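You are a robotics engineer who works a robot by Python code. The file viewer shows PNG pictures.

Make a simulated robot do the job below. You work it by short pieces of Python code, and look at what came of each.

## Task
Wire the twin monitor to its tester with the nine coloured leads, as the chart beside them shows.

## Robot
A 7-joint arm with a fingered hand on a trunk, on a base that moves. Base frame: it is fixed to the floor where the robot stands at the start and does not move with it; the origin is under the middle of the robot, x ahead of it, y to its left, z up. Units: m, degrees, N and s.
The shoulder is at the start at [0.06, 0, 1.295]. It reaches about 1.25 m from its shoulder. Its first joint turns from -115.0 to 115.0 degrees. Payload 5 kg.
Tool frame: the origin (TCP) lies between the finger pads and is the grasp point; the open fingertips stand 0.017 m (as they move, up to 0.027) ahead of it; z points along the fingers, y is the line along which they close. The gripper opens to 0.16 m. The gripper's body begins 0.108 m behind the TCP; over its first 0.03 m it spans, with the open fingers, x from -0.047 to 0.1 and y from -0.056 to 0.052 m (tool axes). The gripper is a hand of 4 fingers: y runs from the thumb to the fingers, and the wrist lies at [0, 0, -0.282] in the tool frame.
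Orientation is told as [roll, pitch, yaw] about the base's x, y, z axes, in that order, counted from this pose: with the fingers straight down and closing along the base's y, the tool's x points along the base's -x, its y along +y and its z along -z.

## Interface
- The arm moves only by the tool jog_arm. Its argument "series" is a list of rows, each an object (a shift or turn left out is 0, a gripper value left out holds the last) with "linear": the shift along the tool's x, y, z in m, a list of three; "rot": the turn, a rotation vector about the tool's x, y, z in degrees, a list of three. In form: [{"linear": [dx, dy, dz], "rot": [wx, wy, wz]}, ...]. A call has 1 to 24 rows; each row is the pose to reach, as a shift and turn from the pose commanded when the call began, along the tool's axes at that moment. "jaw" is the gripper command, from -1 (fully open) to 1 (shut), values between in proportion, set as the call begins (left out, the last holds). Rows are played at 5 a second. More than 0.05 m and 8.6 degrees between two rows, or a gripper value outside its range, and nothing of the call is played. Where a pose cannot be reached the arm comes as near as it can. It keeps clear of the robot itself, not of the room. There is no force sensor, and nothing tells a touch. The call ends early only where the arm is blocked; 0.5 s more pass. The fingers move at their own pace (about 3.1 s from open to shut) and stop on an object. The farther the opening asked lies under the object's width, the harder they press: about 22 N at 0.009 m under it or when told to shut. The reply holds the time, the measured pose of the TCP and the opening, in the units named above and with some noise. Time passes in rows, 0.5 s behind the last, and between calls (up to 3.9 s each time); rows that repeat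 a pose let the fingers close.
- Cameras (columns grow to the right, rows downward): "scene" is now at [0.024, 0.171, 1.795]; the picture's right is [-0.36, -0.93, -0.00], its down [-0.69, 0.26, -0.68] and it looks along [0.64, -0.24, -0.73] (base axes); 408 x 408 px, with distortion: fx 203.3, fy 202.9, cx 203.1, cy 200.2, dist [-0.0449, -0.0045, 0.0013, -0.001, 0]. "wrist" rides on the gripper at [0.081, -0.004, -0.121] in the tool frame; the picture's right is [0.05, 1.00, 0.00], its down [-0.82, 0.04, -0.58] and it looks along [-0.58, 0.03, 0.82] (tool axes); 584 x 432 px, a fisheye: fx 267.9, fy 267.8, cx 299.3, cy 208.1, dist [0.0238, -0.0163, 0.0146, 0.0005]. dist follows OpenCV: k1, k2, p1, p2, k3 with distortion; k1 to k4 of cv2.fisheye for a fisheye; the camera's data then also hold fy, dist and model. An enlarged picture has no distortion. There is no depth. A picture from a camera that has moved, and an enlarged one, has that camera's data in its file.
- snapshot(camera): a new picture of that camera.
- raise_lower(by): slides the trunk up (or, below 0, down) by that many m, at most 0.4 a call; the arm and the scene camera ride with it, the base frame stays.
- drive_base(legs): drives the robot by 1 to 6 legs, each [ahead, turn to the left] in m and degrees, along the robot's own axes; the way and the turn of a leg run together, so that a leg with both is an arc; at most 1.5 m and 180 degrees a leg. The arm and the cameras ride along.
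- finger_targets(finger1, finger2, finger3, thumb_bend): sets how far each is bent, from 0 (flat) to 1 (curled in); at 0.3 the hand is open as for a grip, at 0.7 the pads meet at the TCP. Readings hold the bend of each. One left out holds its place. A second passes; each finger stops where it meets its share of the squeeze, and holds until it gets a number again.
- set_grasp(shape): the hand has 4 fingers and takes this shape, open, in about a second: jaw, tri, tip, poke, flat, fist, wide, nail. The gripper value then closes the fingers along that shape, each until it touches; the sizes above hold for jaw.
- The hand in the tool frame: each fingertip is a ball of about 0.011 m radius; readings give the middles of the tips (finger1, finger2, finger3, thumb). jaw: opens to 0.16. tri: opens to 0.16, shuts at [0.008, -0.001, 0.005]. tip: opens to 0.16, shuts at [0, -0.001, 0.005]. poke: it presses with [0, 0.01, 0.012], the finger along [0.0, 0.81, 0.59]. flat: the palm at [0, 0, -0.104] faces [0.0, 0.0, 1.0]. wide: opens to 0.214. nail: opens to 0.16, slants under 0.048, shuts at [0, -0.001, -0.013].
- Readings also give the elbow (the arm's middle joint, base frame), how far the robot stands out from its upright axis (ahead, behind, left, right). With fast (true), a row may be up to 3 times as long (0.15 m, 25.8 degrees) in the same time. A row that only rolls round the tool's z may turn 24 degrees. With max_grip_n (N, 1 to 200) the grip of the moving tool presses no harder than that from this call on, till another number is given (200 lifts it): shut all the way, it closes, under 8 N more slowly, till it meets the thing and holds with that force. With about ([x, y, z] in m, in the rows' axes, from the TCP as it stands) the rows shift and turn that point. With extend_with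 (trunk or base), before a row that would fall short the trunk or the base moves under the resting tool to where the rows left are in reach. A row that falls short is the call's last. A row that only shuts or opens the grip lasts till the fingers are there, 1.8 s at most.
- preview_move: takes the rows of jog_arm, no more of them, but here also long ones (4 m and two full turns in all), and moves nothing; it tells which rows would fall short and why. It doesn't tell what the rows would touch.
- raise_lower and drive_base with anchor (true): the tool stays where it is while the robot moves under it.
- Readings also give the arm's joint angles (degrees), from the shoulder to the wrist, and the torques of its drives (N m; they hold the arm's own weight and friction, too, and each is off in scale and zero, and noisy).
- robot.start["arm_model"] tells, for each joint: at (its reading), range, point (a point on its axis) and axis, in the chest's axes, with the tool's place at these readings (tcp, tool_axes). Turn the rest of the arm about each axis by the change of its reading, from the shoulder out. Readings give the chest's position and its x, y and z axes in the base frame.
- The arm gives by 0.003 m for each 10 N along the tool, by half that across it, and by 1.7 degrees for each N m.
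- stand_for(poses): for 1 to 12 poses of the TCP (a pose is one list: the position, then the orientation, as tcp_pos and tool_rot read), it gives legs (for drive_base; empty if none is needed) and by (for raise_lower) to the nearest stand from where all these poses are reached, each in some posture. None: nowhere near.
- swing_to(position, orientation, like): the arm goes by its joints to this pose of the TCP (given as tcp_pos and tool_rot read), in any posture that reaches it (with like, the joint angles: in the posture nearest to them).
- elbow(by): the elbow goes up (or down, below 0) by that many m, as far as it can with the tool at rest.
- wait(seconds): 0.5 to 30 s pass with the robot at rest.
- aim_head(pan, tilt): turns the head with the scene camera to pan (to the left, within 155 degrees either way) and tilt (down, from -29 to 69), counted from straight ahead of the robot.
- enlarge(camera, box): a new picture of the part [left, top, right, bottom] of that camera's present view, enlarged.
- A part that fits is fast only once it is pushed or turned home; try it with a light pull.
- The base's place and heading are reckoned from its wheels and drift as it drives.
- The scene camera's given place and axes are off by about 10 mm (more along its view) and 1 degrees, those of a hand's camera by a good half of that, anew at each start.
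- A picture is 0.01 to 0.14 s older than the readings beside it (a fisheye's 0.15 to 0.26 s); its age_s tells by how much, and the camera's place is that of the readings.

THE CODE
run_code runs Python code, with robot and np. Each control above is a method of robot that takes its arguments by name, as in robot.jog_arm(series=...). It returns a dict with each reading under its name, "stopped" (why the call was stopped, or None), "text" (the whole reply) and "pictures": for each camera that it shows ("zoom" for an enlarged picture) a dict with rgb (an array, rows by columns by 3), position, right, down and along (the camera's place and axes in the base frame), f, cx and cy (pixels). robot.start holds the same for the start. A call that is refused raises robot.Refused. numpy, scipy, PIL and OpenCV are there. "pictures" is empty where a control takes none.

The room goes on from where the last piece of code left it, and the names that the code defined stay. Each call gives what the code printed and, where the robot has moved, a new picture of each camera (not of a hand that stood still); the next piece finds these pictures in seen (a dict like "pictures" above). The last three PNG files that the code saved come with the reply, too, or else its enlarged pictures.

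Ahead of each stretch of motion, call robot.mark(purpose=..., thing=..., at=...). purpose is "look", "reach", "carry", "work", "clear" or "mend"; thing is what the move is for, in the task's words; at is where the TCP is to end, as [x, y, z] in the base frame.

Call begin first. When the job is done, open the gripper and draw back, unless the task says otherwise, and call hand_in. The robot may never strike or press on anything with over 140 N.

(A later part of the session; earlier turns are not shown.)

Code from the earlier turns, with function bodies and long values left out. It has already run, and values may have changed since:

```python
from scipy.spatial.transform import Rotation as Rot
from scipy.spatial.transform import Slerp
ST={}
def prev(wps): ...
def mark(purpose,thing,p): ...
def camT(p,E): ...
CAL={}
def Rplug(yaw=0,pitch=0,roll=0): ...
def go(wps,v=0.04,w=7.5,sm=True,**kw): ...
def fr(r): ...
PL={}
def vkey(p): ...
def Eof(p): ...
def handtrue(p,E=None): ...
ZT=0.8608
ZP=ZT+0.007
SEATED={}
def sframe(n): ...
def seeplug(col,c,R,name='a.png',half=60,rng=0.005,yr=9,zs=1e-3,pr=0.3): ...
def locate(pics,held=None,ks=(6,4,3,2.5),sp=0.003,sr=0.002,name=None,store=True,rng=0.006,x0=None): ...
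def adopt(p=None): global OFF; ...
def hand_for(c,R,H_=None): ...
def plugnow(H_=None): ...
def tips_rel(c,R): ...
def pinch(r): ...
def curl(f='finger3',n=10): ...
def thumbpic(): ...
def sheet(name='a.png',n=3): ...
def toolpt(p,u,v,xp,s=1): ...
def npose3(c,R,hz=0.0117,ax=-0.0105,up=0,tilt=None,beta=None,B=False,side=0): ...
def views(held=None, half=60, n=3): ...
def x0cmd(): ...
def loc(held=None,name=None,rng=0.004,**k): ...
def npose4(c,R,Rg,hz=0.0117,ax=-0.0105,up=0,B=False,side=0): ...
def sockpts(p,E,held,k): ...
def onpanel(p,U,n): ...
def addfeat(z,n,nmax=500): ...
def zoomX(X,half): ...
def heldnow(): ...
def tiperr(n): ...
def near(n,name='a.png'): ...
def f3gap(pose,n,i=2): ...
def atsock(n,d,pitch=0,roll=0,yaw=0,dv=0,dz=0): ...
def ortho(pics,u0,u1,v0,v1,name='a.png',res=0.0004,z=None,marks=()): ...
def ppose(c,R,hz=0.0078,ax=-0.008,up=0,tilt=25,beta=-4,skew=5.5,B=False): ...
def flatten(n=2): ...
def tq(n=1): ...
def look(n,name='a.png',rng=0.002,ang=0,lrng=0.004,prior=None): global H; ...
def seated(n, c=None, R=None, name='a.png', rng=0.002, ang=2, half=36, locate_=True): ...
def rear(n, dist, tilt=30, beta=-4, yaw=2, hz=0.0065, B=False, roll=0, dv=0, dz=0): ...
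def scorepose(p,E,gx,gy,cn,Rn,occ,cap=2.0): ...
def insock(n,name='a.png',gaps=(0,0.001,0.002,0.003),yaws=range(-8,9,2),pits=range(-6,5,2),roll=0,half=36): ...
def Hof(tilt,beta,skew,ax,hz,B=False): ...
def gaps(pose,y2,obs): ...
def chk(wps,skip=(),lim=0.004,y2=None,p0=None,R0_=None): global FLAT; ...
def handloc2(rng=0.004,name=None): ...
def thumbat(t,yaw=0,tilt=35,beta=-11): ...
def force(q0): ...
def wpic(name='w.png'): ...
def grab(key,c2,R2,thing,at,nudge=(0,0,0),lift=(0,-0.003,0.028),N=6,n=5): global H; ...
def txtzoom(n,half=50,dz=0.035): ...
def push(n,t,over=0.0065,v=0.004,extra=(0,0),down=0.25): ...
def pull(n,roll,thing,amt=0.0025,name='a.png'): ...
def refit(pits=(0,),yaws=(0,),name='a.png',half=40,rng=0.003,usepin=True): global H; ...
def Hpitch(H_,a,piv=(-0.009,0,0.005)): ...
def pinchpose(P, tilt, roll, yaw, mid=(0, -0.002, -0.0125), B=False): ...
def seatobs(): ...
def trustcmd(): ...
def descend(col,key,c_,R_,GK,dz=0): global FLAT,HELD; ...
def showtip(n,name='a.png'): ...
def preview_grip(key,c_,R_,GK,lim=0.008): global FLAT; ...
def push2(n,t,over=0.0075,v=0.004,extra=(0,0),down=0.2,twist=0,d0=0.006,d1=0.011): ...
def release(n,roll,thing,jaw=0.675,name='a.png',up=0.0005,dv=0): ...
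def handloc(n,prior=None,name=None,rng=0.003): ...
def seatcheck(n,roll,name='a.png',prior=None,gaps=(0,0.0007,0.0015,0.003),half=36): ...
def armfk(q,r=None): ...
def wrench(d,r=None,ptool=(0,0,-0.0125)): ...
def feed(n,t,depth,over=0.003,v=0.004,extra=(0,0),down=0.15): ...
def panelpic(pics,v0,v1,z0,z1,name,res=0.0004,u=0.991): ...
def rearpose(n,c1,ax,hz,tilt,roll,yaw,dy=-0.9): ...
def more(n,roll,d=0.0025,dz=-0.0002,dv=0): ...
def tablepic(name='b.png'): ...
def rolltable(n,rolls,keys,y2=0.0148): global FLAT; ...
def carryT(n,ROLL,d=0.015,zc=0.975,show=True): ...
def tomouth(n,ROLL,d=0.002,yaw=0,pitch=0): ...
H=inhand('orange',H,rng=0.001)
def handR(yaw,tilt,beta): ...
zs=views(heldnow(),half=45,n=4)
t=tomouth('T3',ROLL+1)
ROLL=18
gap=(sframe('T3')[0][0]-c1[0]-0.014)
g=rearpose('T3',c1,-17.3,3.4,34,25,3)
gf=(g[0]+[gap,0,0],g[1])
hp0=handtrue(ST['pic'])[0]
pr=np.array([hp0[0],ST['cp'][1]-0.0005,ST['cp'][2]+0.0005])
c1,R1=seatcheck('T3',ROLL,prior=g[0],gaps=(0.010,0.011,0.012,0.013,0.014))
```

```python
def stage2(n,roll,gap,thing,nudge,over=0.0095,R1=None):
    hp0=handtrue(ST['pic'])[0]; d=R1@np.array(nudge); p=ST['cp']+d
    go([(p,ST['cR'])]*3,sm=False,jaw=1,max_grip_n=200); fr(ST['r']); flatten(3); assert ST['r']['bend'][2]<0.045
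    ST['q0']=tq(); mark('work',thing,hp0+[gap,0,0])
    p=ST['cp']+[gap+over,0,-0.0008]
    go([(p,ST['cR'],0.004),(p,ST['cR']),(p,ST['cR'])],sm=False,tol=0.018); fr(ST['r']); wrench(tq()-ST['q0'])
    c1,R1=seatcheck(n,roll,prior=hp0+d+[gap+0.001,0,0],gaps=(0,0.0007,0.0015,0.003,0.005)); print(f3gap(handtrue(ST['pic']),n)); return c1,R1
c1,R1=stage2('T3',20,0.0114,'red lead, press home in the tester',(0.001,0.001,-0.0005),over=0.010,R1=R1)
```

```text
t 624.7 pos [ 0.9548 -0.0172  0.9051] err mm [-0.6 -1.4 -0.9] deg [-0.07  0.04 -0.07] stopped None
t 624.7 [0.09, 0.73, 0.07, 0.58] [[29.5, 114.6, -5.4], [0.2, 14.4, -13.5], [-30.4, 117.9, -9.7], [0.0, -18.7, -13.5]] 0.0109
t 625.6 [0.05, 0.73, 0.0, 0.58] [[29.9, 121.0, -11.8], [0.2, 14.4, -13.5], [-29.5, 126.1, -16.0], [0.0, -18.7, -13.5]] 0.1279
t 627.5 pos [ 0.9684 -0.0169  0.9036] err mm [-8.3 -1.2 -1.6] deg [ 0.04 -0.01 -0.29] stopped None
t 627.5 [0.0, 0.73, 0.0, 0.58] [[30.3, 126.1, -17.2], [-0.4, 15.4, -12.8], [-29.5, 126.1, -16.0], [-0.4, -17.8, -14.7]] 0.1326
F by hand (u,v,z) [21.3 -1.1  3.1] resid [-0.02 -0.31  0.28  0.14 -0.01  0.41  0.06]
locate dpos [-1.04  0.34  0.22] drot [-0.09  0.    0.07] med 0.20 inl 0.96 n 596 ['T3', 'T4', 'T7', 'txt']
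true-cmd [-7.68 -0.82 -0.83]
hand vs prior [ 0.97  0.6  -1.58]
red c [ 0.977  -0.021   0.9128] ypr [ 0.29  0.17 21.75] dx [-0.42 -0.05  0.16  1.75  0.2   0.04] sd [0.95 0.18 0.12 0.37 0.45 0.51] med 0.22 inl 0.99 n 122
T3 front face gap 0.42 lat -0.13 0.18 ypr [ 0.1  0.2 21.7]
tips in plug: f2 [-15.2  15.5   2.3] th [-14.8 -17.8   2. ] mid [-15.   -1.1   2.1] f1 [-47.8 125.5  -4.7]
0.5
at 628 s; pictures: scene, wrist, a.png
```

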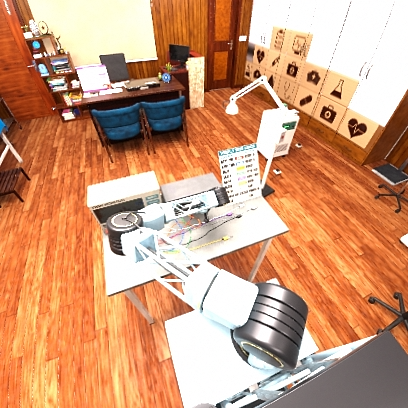

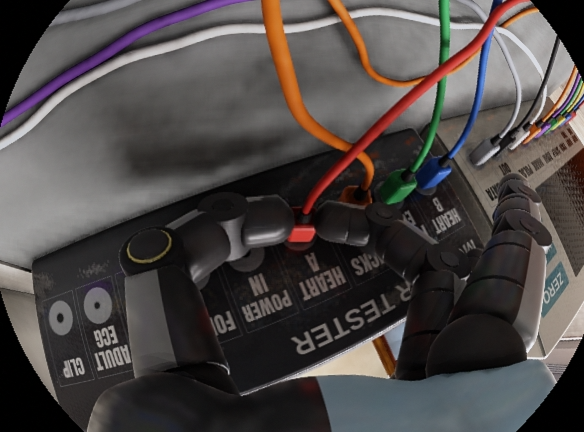

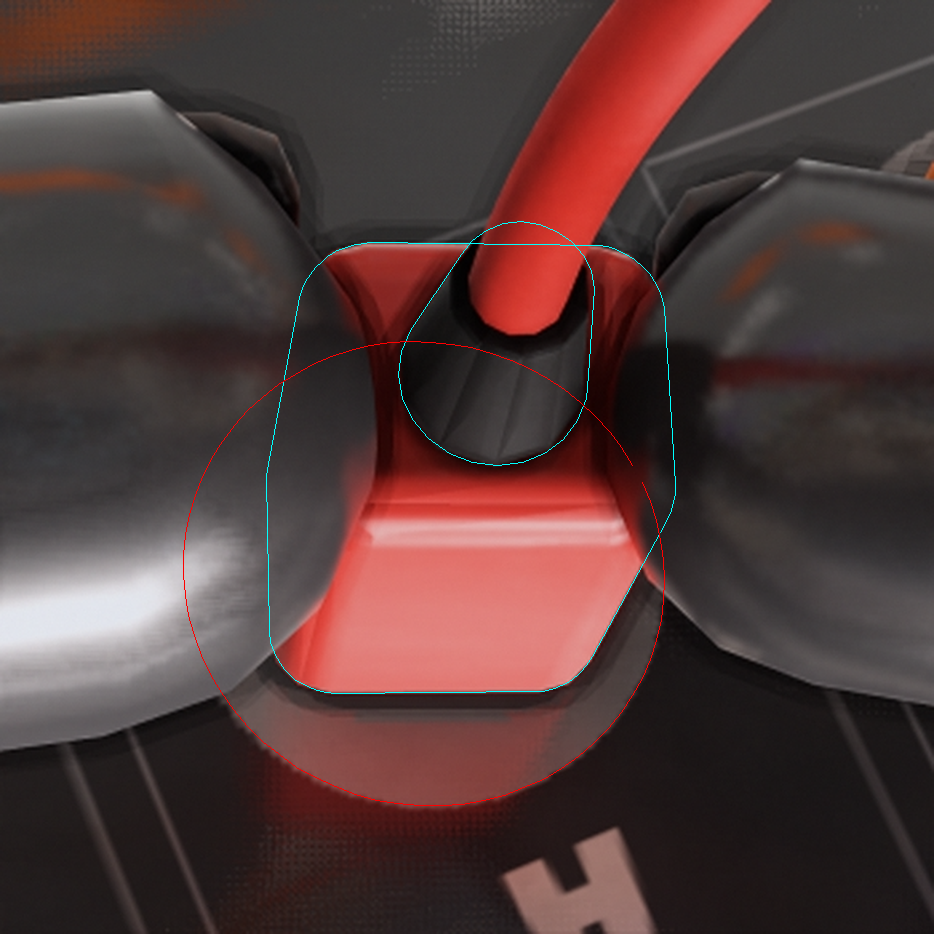

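```python
ROLL=22
c1,R1=pull('T3',ROLL,'red lead',amt=0.0035); wrench(tq()-ST['q0'])
c1,R1=release('T3',ROLL,'red lead',jaw=0.76,up=0.0015,dv=-0.0005); HELD=None
tablepic()
```

```text
t 628.6 pos [ 0.9675 -0.017   0.904 ] err mm [ 1.9 -0.9 -0.8] deg [-0.07 -0.08 -0.07] stopped None
dtorque [ 2.04  2.28  0.05  2.08 -0.68  0.47  0.06] F ~ -3.2 / -1.8 N
locate dpos [-2.07  0.01  0.21] drot [ 0.06 -0.02  0.13] med 0.18 inl 0.94 n 600 ['T3', 'T4', 'T7', 'T8', 'txt']
true-cmd [ 1.55 -0.62  0.13]
hand vs prior [-1.95 -0.21  0.54]
red c [ 0.9769 -0.021   0.9128] ypr [ 0.24  0.23 21.78] dx [-0.52 -0.06  0.17 -0.22  0.24 -0.03] sd [1.07 0.21 0.13 0.42 0.5  0.65] med 0.15 inl 0.98 n 110
T3 front face gap 0.52 lat -0.14 0.20 ypr [ 0.1  0.2 21.8]
tips in plug: f2 [-18.2  14.    2.5] th [-15.7 -17.2   1.8] mid [-16.9  -1.6   2.2] f1 [-50.4 125.2  -4.1]
F by hand (u,v,z) [-2.9 -3.  -0.7] resid [-0.16  0.32 -0.31 -0.02  0.08 -0.13  0.06]
t 629.6 pos [ 0.9657 -0.0183  0.9037] err mm [-0.8 -1.7 -2.5] deg [-0.05  0.04 -0.04] stopped None
t 629.6 [0.0, 0.71, 0.01, 0.55] [[30.3, 126.1, -17.2], [-0.8, 18.3, -13.0], [-30.3, 123.8, -14.7], [0.6, -22.1, -13.7]] 0.0177
locate dpos [-0.92  0.21  1.14] drot [-0.   -0.03  0.21] med 0.19 inl 0.96 n 662 ['T3', 'T4', 'T7', 'T8', 'txt']
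true-cmd [-0.09 -1.06 -0.73]
hand vs prior [-0.71 -0.94  0.64]
red c [ 0.9763 -0.0213  0.9129] ypr [ 0.95  0.22 21.85] dx [ 0.31  0.01  0.26 -0.15 -0.82  0.07] sd [0.41 0.09 0.06 0.34 0.23 0.18] med 0.36 inl 0.86 n 225
T3 front face gap 1.18 lat -0.29 0.30 ypr [ 0.8  0.2 21.8]
tips in plug: f2 [-16.9  18.1   4. ] th [-16.9 -22.2   1.6] mid [-16.9  -2.    2.8] f1 [-49.1 125.4  -3.8]
at 630 s; pictures: scene, wrist, a.png, b.png
```

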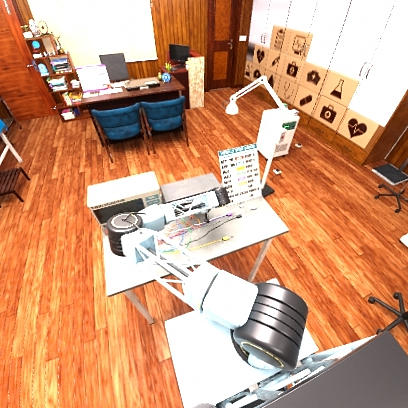

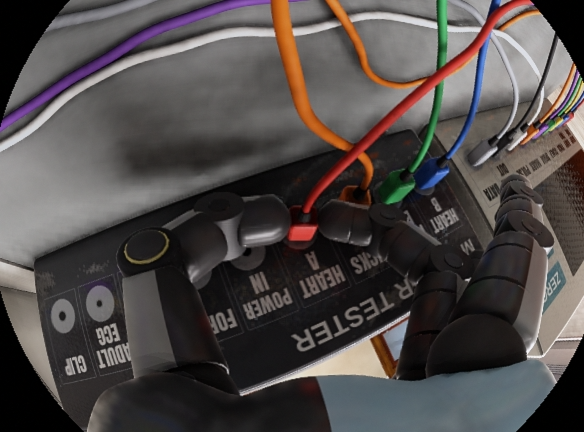

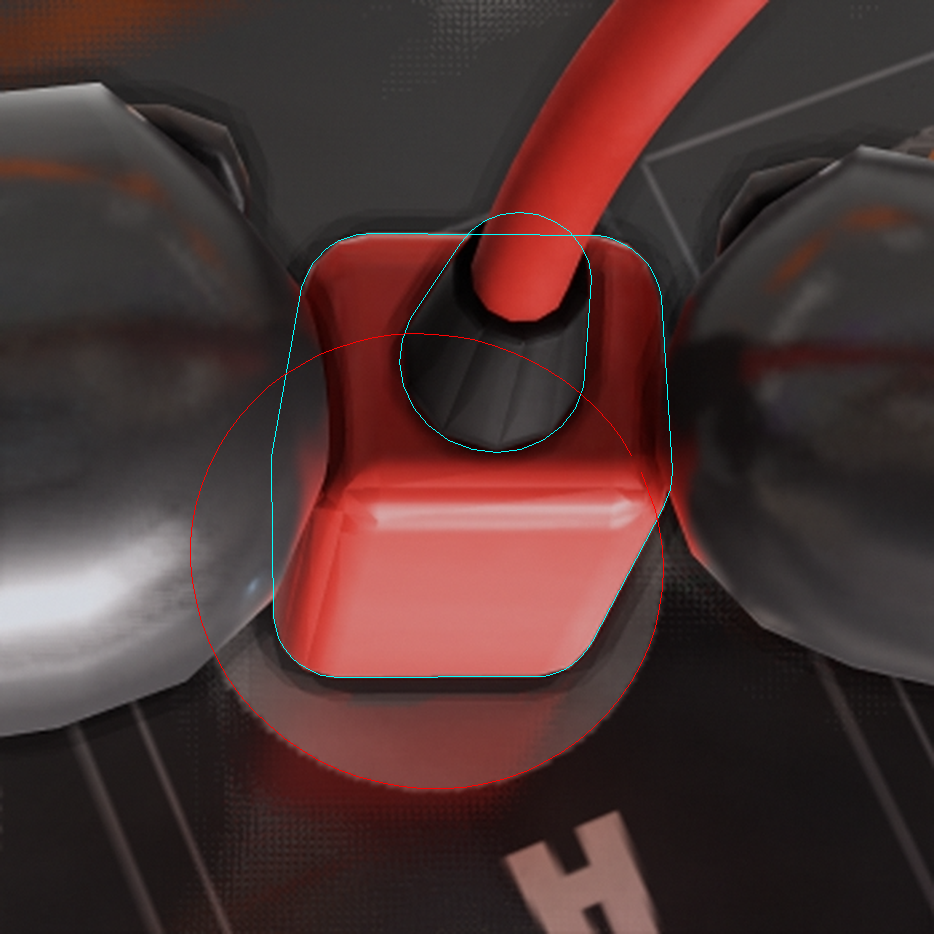

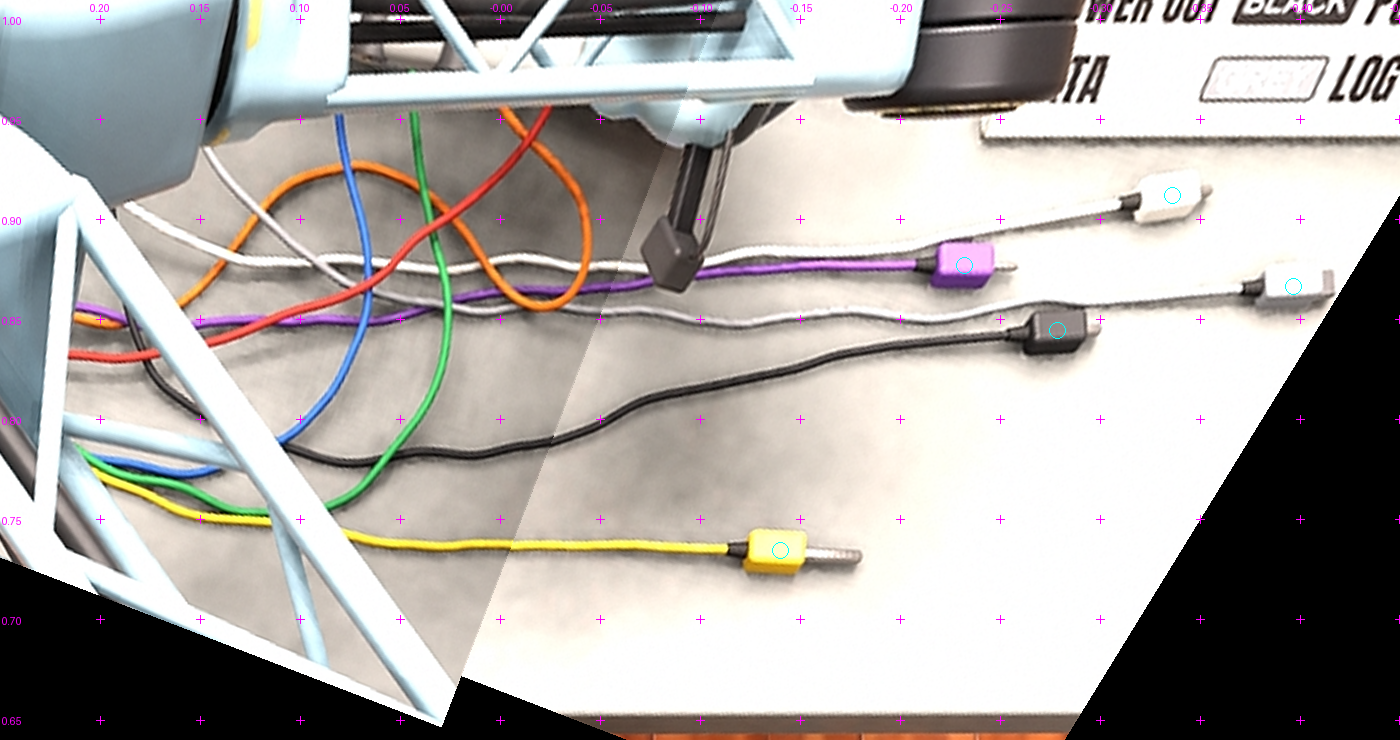

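```python
RAYS={}
def rec(n,c): RAYS.setdefault(n,[]).append((camT(ST['pic'],Eof(ST['pic']))[0].copy(),np.array(c)))
def triang(n):
    A=np.zeros((3,3)); b=np.zeros(3); s,Rs=sframe(n)
    for o,c_ in RAYS[n]:
        d=c_-o; L=np.linalg.norm(d); d/=L; M=(np.eye(3)-np.outer(d,d))/L**2; A+=M; b+=M@o
    X=np.linalg.solve(A,b); t=(X-s)@Rs; sd=np.sqrt(np.linalg.inv(A)[0,0])*0.7e-3
    print(n,'views',len(RAYS[n]),'gap %.2f (sd %.2f) centre lat %.2f %.2f'%((-t[0]-0.014)*1000,sd*1000,t[1]*1000,t[2]*1000)); return -t[0]-0.014
def survey(ns,name=None):
    for n in ns:
        roll=Rot.from_matrix(SEATED[n][1]).as_euler('ZYX',degrees=True)[2]
        o=camT(ST['pic'],Eof(ST['pic']))[0]; half=int(np.clip(36*0.14/np.linalg.norm(SEATED[n][0]-o),20,36))
        cc,RR_=insock(n,name=name if n==ns[0] else None,gaps=(0,0.0007,0.0015),yaws=range(-2,3,1),pits=range(-2,3,1),roll=roll,half=half); rec(n,cc)
rec('T3',c1)
adopt(); p0=ST['cp']; Rc=ST['cR']
c,R=PL['blackR']; hk0=thumbat([c[0]+0.023,c[1]+0.004,ZT+0.0188],yaw=0,tilt=28,beta=-15)
sl=Slerp([0,1],Rot.from_matrix([Rc,hk0[1]]))
W=[(p0+[-0.007,-0.007,0.02],Rc,0.01),(p0+[-0.025,-0.03,0.05],sl(0.12).as_matrix()),(np.array([0.915,-0.14,0.95]),sl(0.6).as_matrix())]
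W2=[(hk0[0]+[0,0.01,0.045],hk0[1]),(hk0[0]+[0,0,0.02],hk0[1])]
print(prev(W+W2+[hk0])[:22]); chk(W+W2+[hk0],y2=0.0215,lim=0.012)
mark('clear','red lead',W[1][0]); go(W[:1]*3,sm=False,jaw=0.72)
handloc('T3',prior=W[0][0],rng=0.004); survey(['T3','T2','T1'],name='a.png')
```

```text
every row is in reach

near: {'tester-f3.0': (6.1, 0), 'T2-f2.0': (8.6, 0), 'T3-th.0': (5.0, 0), 'T3tail-th.0': (9.2, 0), 'blackR-th.0': (2.9, 54), 'table-th.0': (6.8, 54), 'purpleR-f2.0': (4.7, 54), 'purpleRpin-th.0': (6.6, 54), 'blackRpin-th.1': (9.1, 54)} of 55
t 630.7 pos [ 0.9609 -0.0244  0.9275] err mm [1.5 0.4 1.9] deg [ 0.03 -0.05 -0.25] stopped None
locate dpos [-1.72  0.43  0.28] drot [-0.06  0.    0.23] med 0.27 inl 0.93 n 917 ['T0', 'T1', 'T2', 'T3', 'T7', 'T8', 'txt']
true-cmd [0.63 0.58 0.93]
red c [ 0.9771 -0.0212  0.9128] ypr [ 0.56 -0.25 21.66] dx [ 1.12 -0.02  0.36 -0.18 -1.39 -0.12] sd [0.34 0.05 0.08 0.3  0.25 0.12] med 0.18 inl 1.00 n 273
T3 front face gap 0.37 lat -0.24 0.24 ypr [ 0.4 -0.3 21.7]
orange c [0.9761 0.0143 0.9128] ypr [ 1.56 -0.58 20.04] dx [-1.24 -0.2   0.54  0.21 -0.42  0.55] sd [0.29 0.07 0.1  0.37 0.25 0.16] med 0.37 inl 0.98 n 274
T2 front face gap 1.23 lat -0.56 0.37 ypr [ 1.4 -0.6 20. ]
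green c [0.9761 0.0503 0.9128] ypr [ 0.81 -0.63  8.9 ] dx [-1.12 -0.56  0.51  0.53  0.46  0.56] sd [0.28 0.13 0.1  0.39 0.2  0.26] med 0.25 inl 0.98 n 276
T1 front face gap 1.13 lat -0.70 0.33 ypr [ 0.6 -0.6  8.9]
at 631 s; pictures: scene, wrist, a.png
```

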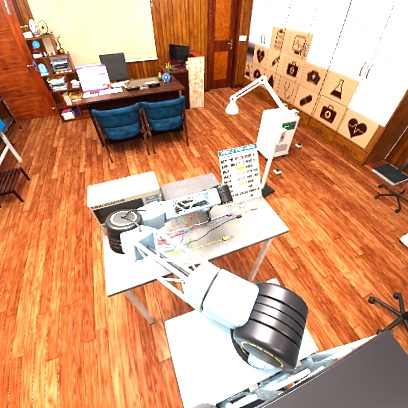

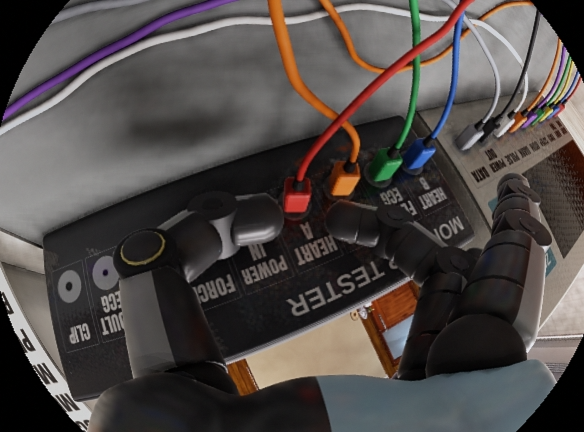

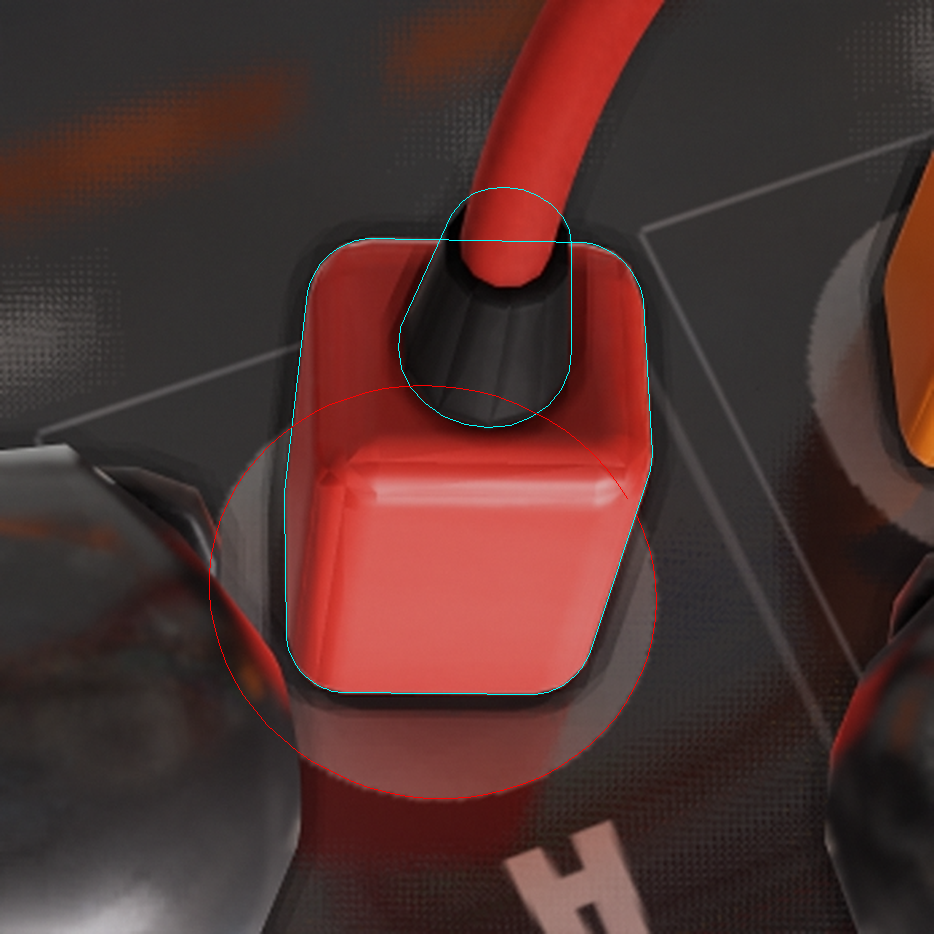

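```python
mark('reach','black lead, tester end',hk0[0])
go(W[1:]+W2+[W2[-1]]*2,v=0.035); fr(ST['r']); print(ST['r']['joint angles'])
trustcmd(); c,R=seeplug('black',c,R,zs=3e-3,half=60)
```

```text
t 633.4 pos [ 0.8716 -0.244   0.8964] err mm [0.4 1.8 2.8] deg [ 0.22  0.28 -0.14] stopped None
t 633.4 [0.02, 0.7, 0.01, 0.55] [[30.0, 125.0, -15.3], [-0.3, 20.5, -12.0], [-30.0, 125.2, -14.6], [-0.7, -24.0, -14.7]] 0.0214
[-20.0, 97.5, -75.7, 111.6, -52.0, -98.0, -8.7]
black c [ 0.8442 -0.2806  0.8672] ypr [-86.72  -0.05  -0.  ] dx [ 0.24  0.32 -0.6  -0.   -0.05 -0.72] sd [0.05 0.37 0.29 0.3  0.28 0.46] med 0.56 inl 0.79 n 295
at 633 s; pictures: scene, wrist, a.png
```

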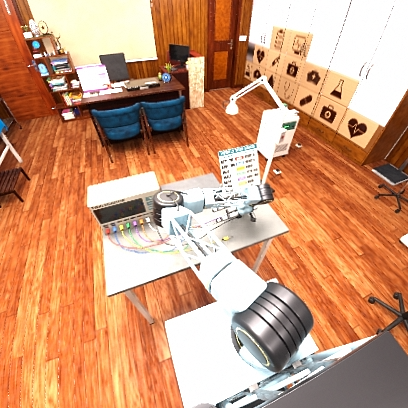

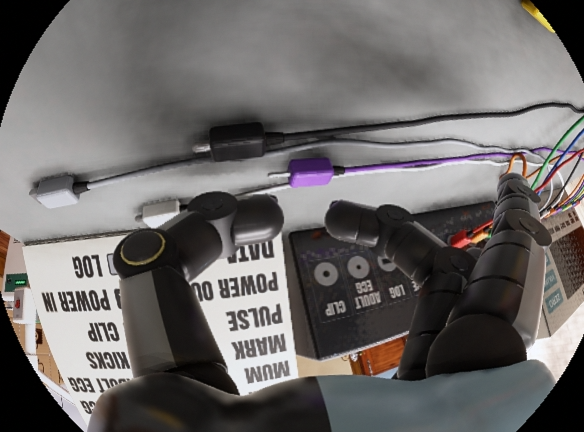

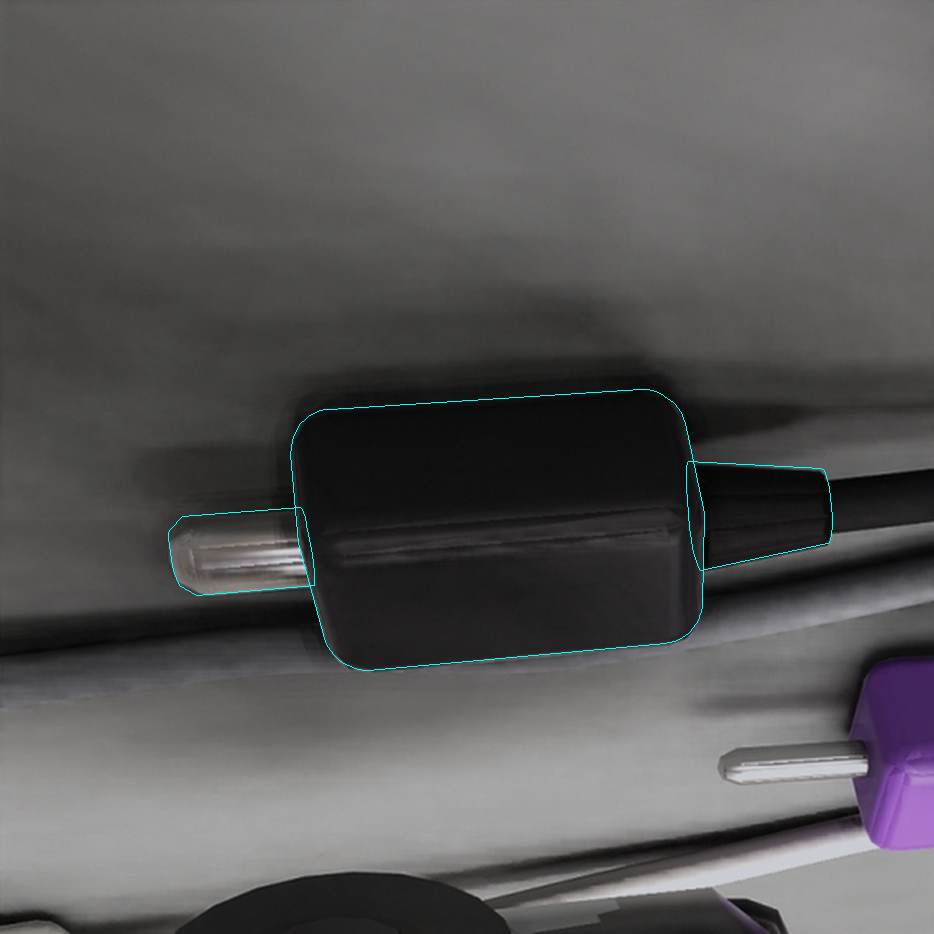

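```python
adopt()
T=lambda u,v,h,b=-15:thumbat([u,v,ZT+h],yaw=0,tilt=28,beta=b)
vv=c[1]+0.004
W=[T(c[0]+0.023,vv,0.027)+(0.008,),T(c[0]+0.0225,vv,0.0186)+(0.005,),T(c[0]+0.002,vv,0.0186)+(0.007,),T(c[0]-0.012,vv+0.002,0.0168)+(0.008,),T(0.817,vv+0.004,0.0168)+(0.008,),T(0.817,vv+0.004,0.0168),T(0.822,vv+0.004,0.026),T(0.824,vv+0.004,0.042),T(0.824,vv+0.004,0.042)]
chk(W,y2=0.0205,lim=0.008,skip=('blackR','blackRpin','blackRrel'))
mark('work','black lead, draw the plug out from the chart',W[4][0]); go(W,sm=False)
trustcmd(); c,R=seeplug('black',np.array([0.797,c[1]+0.005,ZP]),Rplug(-97,0,0),zs=3e-3,half=70,rng=0.008,yr=21)
```

```text
near: {'table-th.0': (5.2, 8), 'purpleR-f2.0': (5.1, 3)} of 18
t 636.7 pos [ 0.8262 -0.2461  0.8942] err mm [-1.  -2.3 -2.6] deg [-0.04 -0.17 -0.2 ] stopped None
black c [ 0.7978 -0.2793  0.8669] ypr [-95.87   0.01  -0.  ] dx [-0.07  1.18 -0.87 -0.    0.01  1.13] sd [0.08 0.42 0.34 0.3  0.29 0.48] med 0.42 inl 0.87 n 254
at 637 s; pictures: scene, wrist, a.png
```

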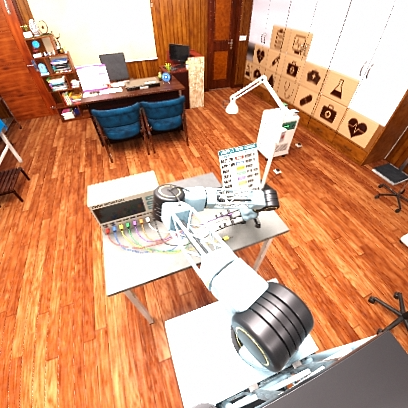

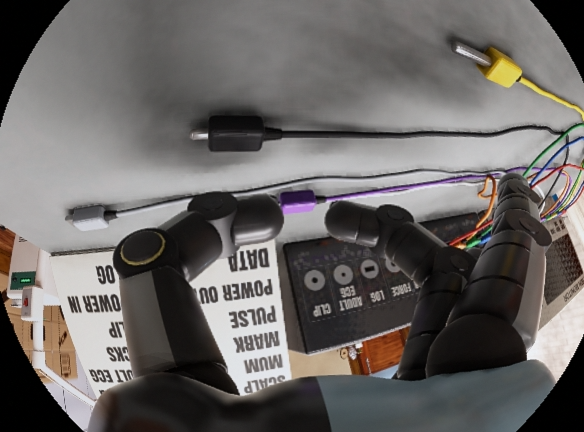

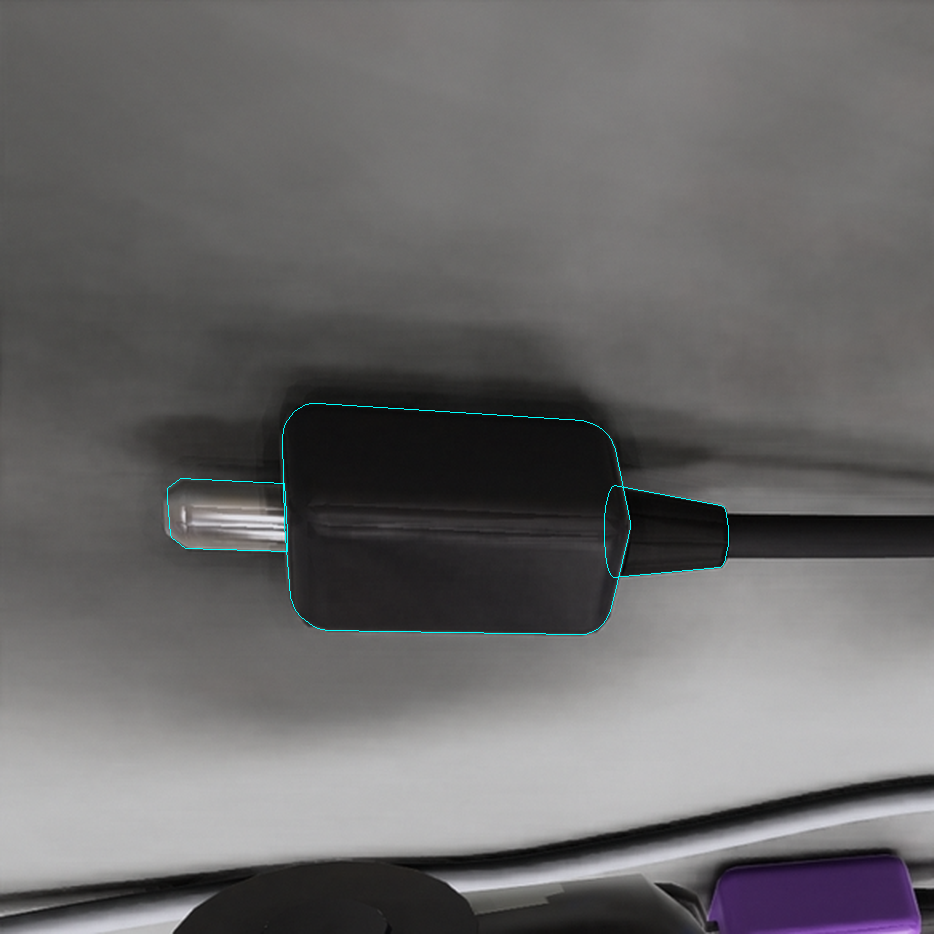

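```python
def tohover(key,GK,extra=(),lim=0.012,up=0.028):
    c,R=PL[key]; preview_grip(key,c,R,GK,lim=lim); adopt()
    hv=ppose(c,R,up=up,**GK); p0=ST['cp']; sl=Slerp([0,1],Rot.from_matrix([ST['cR'],hv[1]]))
    W=list(extra)+[((p0+hv[0])/2+[-0.005,0,0.012],sl(0.5).as_matrix()),hv,hv,hv]
    print(prev(W)[:22]); chk(W,y2=0.0225,lim=0.015); return W
PL['blackR']=(np.array([c[0],c[1],ZP]),R); GK=dict(hz=0.0075,ax=-0.011,tilt=25.5,beta=-5.3,skew=2)
W=tohover('blackR',GK); c,R=PL['blackR']
mark('reach','black lead, tester end',ppose(c,R,**GK)[0]); go(W,v=0.03,w=8,jaw=0.69); fr(ST['r']); print(ST['r']['joint angles'])
trustcmd(); c,R=seeplug('black',c,R,zs=3e-3,half=60)
```

```text
{'hz': 0.0075, 'ax': -0.011, 'tilt': 25.5, 'beta': -5.3, 'skew': 2} ['table-th.0 0.9']
    table {'th': 0.9, 'f1': 2.6, 'f2': 4.0, 'f3': 29.4, 'cam': 57.7}
every row is in reach

near: {} of 36
t 640.2 pos [ 0.803  -0.2705  0.8922] err mm [2.2 3.3 0. ] deg [-0.12 -0.16  0.39] stopped None
t 640.2 [0.02, 0.69, 0.01, 0.55] [[30.0, 125.0, -15.3], [-0.7, 22.8, -11.8], [-30.0, 125.2, -14.6], [-0.7, -24.0, -14.7]] 0.0238
[-32.9, 79.2, -62.0, 118.0, -84.0, -34.3, 96.2]
black c [ 0.7957 -0.2835  0.8677] ypr [-95.75  -0.05   0.05] dx [ 1.1   0.32 -0.14  0.05 -0.07 -2.88] sd [0.7  0.09 0.44 0.28 0.29 0.32] med 0.35 inl 0.83 n 178
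at 640 s; pictures: scene, wrist, a.png
```

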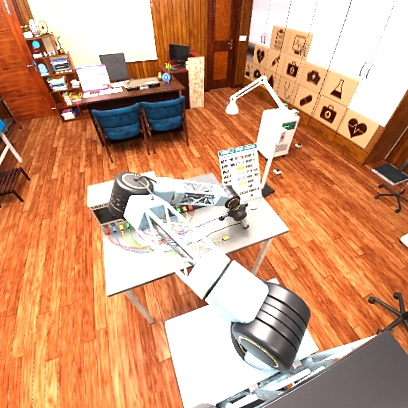

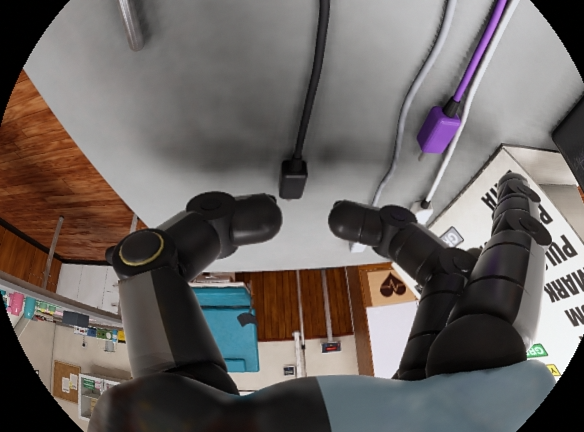

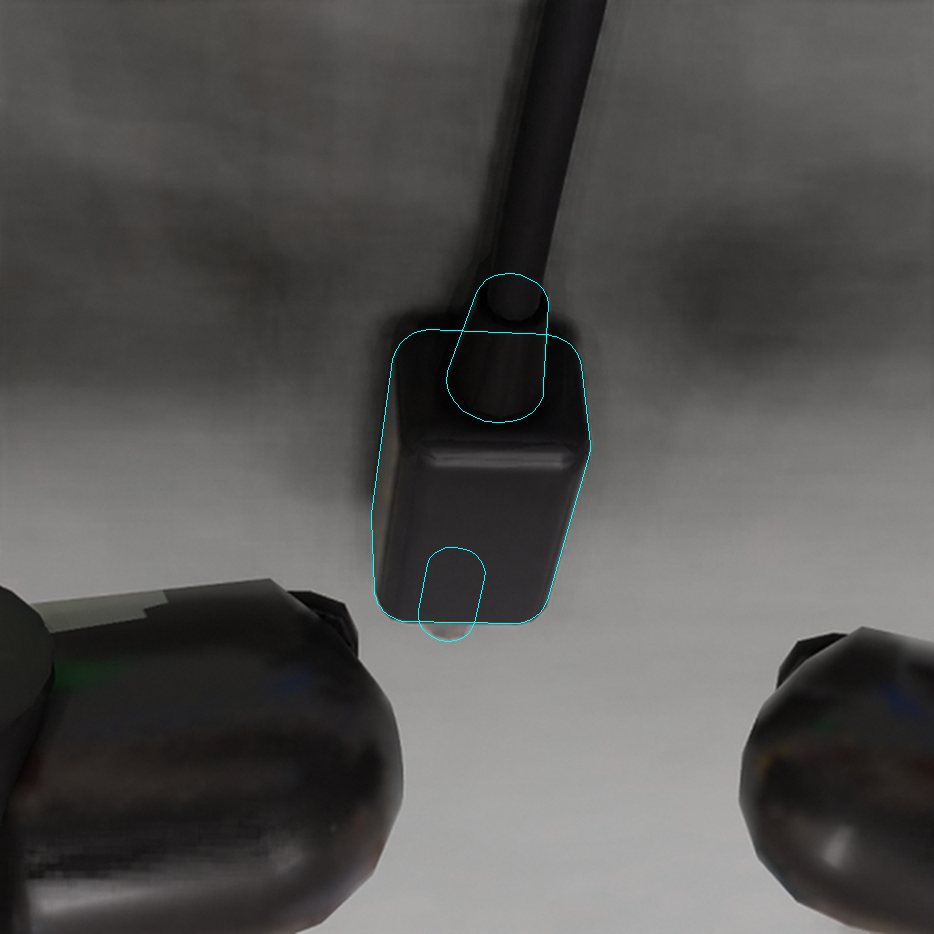

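```python
c2,R2,m=descend('black','blackR',c,R,GK)
```

```text
t 641.3 pos [ 0.7981 -0.2804  0.8638] err mm [-0.5 -2.4 -0.2] deg [ 0.03 -0.13 -0.19] stopped None
black c [ 0.7985 -0.2822  0.8658] ypr [-95.83  -0.28  -0.04] dx [-0.19 -0.14 -0.08 -0.09 -0.23 -0.08] sd [0.33 0.06 0.17 0.3  0.33 0.18] med 0.39 inl 0.87 n 309
tips in plug: f2 [-10.1  23.3   9.9] th [ -7.7 -24.9   8.3] mid [-8.9 -0.8  9.1] f1 [-46.7 123.6   8.9]
at 641 s; pictures: scene, wrist, a.png
```

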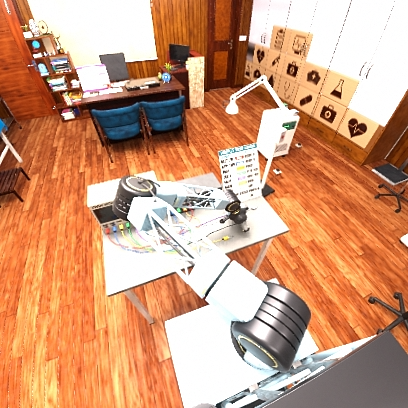

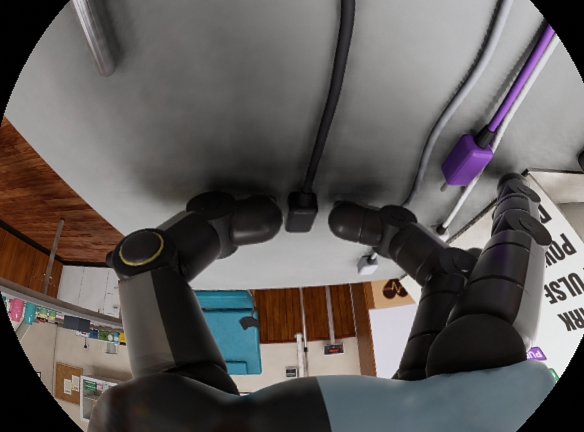

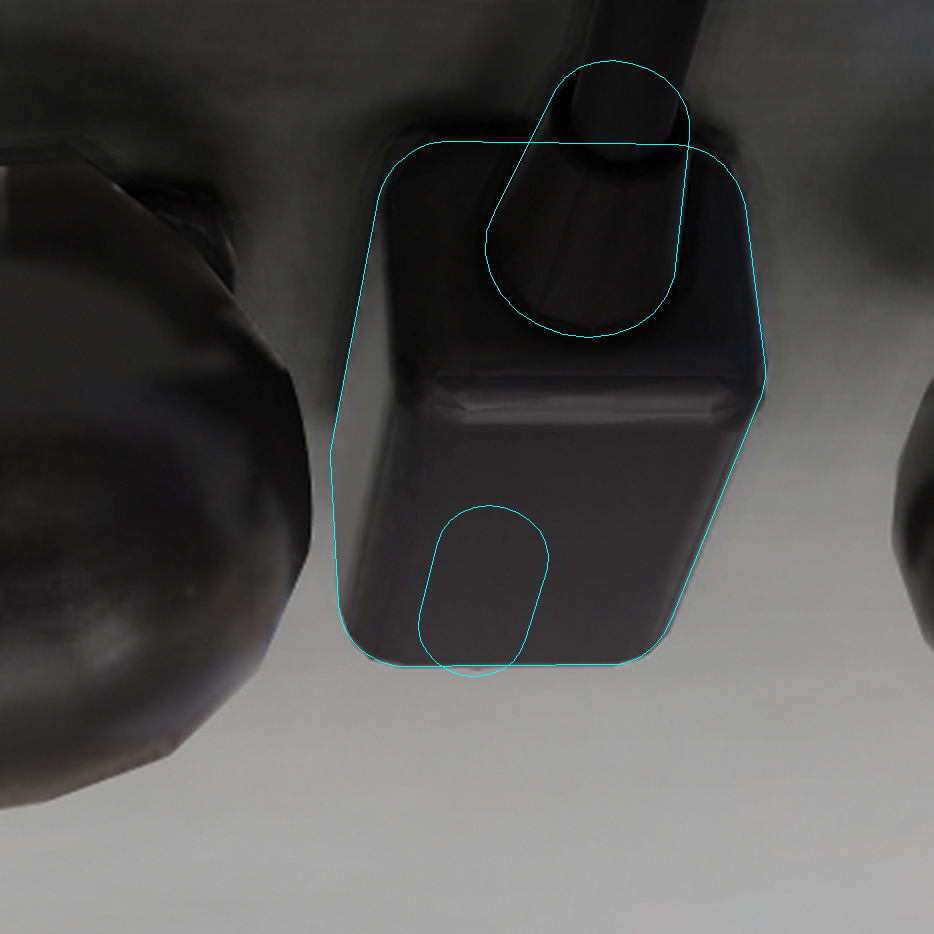

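```python
grab('blackR',c2,R2,'black lead, tester end',sframe('T4')[0]-[0.03,0,0],nudge=(-0.002,-0.0003,-0.0018),lift=(-0.001,0.003,0.028))
rolltable('T4',(10,14,18,22),('T3','T3tail','T2'))
```

```text
t 642.8 pos [ 0.7985 -0.2772  0.864 ] err mm [ 0.  -1.1  1.8] deg [ 0.03 -0.43 -0.26] stopped None
t 642.8 [0.08, 0.72, 0.12, 0.57] [[30.1, 117.9, -8.6], [0.2, 15.7, -11.5], [-30.4, 112.8, -5.7], [-0.2, -19.4, -14.7]] 0.0125
t 643.9 pos [ 0.7966 -0.2743  0.8909] err mm [-0.9 -1.3  0.7] deg [ 0.   -0.12 -0.2 ] stopped None
t 643.9 [0.17, 0.72, 0.18, 0.57] [[30.3, 107.1, -1.0], [0.2, 15.7, -11.5], [-29.8, 107.1, -2.3], [0.3, -20.3, -13.3]] 0.0115
black c [ 0.7972 -0.2774  0.8941] ypr [-94.35  -0.2    1.73] dx [-0.25 -0.47  0.17  1.79  0.09 -1.51] sd [0.6  0.09 0.34 0.4  0.47 0.21] med 0.25 inl 0.89 n 152
tips in plug [[-11.2, 16.4, 6.9], [-10.3, -19.6, 6.5]] H [-6.62 -1.58 -1.64] tilt 25.2 change mm [-0.74  0.02 -0.63] deg [1.79 0.14 1.49]
10 T3 f2.0   1.8 | T3tail f2.0   6.7 | T2 f2.1  24.2 | table th.0  45.3 f3 [0.9867 0.061  0.9632] gap -6.1 f1 [0.933 0.066 0.937]
14 T3 f2.0   3.6 | T3tail f2.0   8.8 | T2 f2.1  27.1 | table th.0  44.1 f3 [0.9867 0.0572 0.9713] gap -6.1 f1 [0.933 0.064 0.946]
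18 T3 f2.0   5.2 | T3tail f2.0  10.8 | T2 f2.1  30.1 | table th.1  41.6 f3 [0.9867 0.0528 0.9791] gap -6.1 f1 [0.933 0.061 0.954]
22 T3 f2.0   6.9 | T3tail f2.0  12.6 | T2 f2.1  33.1 | table th.1  38.6 f3 [0.9867 0.0479 0.9866] gap -6.1 f1 [0.933 0.058 0.962]
at 644 s; pictures: scene, wrist, a.png
```

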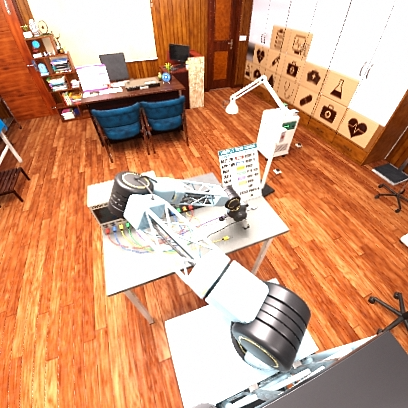

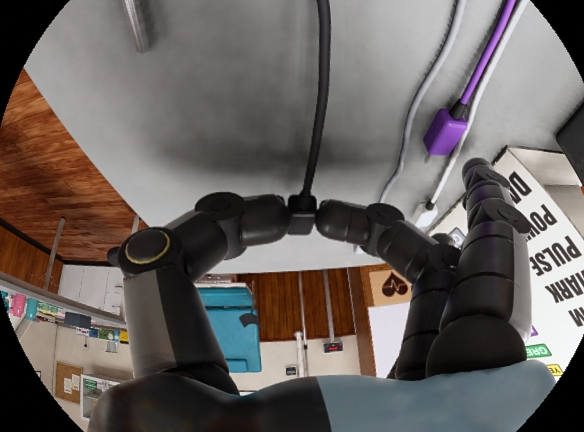

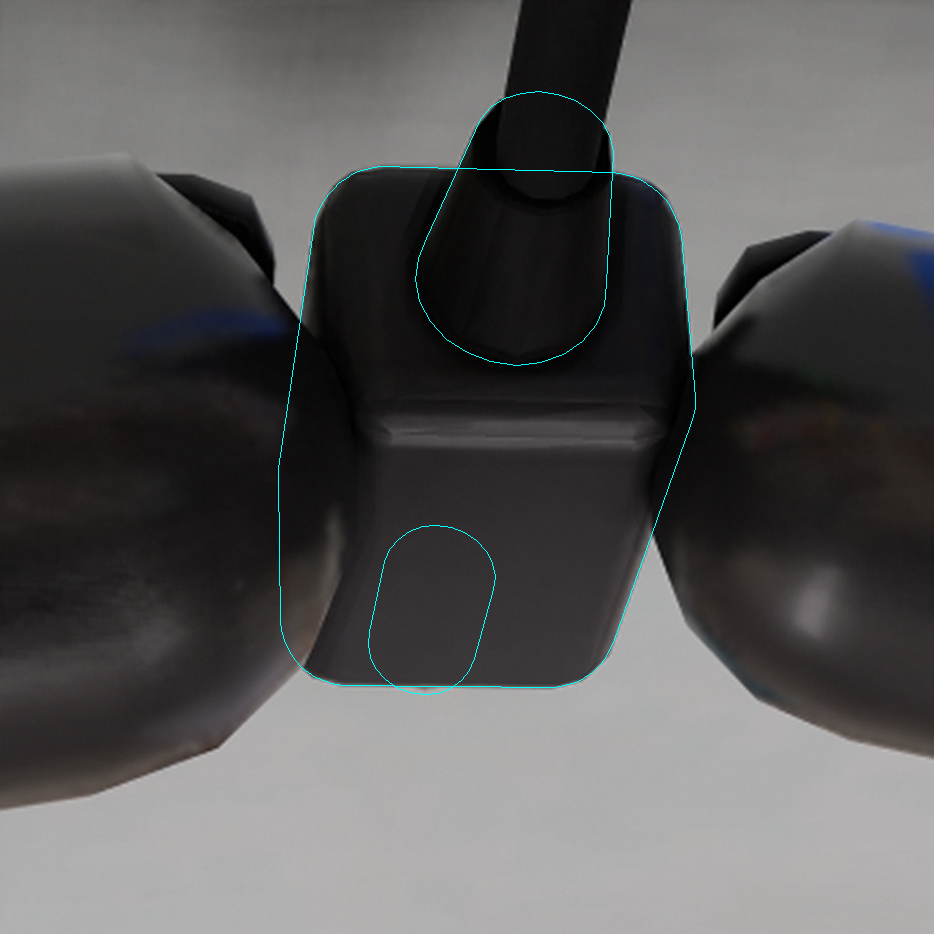

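```python
adopt(); ROLL=19; W=carryT('T4',ROLL,zc=0.975)
go([(ST['cp']+[-0.002,0.005,0.015],ST['cR']),W[0],W[0],W[0]],v=0.02,sm=False,jaw=1,max_grip_n=200); fr(ST['r'])
trustcmd(); refit(pits=(-3,0,3),yaws=(-2,0,2),half=36,name='b.png',usepin=False); Hb=H
W=carryT('T4',ROLL,zc=0.975)[1:]
go(W,v=0.03); fr(ST['r']); flatten(); print(ST['r']['joint angles'])
look('T4',name='a.png',rng=0,lrng=0.005)
```

```text
[ 0.9482 -0.0541  0.9091]
every row is in reach

near: {'T3tail-f2.0': (10.2, 59)} of 62
t 645.4 pos [ 0.7972 -0.2509  0.9307] err mm [ 1.  -0.5  0.8] deg [-0.11  0.15 -0.34] stopped None
t 645.4 [0.27, 0.73, 0.28, 0.58] [[29.9, 93.8, 5.3], [-0.6, 15.0, -12.5], [-29.9, 93.4, 5.3], [-0.5, -19.5, -14.0]] 0.0101
black c [ 0.7948 -0.2558  0.9342] ypr [-87.12   0.26   1.96] dx [-0.04  0.09  0.2  -0.74 -0.52  0.08] sd [0.6  0.09 0.34 0.4  0.47 0.22] med 0.25 inl 0.95 n 140
tilt 24.7
tips in plug: f2 [-10.7  15.5   8.2] th [ -9.9 -19.    7.2] mid [-10.3  -1.8   7.7] f1 [-34.5  95.1 -15.2]
[ 0.9482 -0.054   0.909 ]
every row is in reach

near: {'T3tail-f2.0': (10.4, 55)} of 58
t 649.5 pos [ 0.9478 -0.0543  0.909 ] err mm [-0.4 -0.2  0.1] deg [-0.07  0.15 -0.01] stopped None
t 649.5 [0.27, 0.73, 0.28, 0.58] [[29.9, 93.8, 5.3], [-0.6, 15.0, -12.5], [-29.7, 93.3, 4.5], [-0.5, -19.5, -14.0]] 0.0099
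t 651.4 [0.03, 0.73, 0.0, 0.58] [[30.2, 124.1, -14.6], [-0.6, 15.0, -12.5], [-29.6, 127.6, -16.8], [-0.5, -19.5, -14.0]] 0.131
[-30.8, 80.1, -62.4, 110.8, -60.8, -80.9, 3.9]
locate dpos [-0.76  0.16 -0.06] drot [-0.07 -0.03  0.17] med 0.22 inl 0.96 n 604 ['T4', 'T5', 'T8', 'txt']
true-cmd [-1.34  0.3   0.15]
black c [ 0.9521 -0.0565  0.9124] ypr [ 1.15 -0.19 19.21] dx [-0.15 -0.08 -0.38  0.36 -0.03  0.86] sd [0.67 0.12 0.39 0.56 0.55 0.29] med 0.33 inl 0.96 n 140
tips in plug [[-10.3, 15.8, 8.5], [-10.0, -18.8, 7.7]] H [-6.38 -1.57 -1.56] tilt 24.7 change mm [-0.15 -0.08 -0.38] deg [ 0.36 -0.03  0.86]
finger gap 19.7
tip rel. hole mm [-16.48   0.77  -0.16] ypr [ 0.96 -0.19 19.21]
at 651 s; pictures: scene, wrist, b.png, a.png
```

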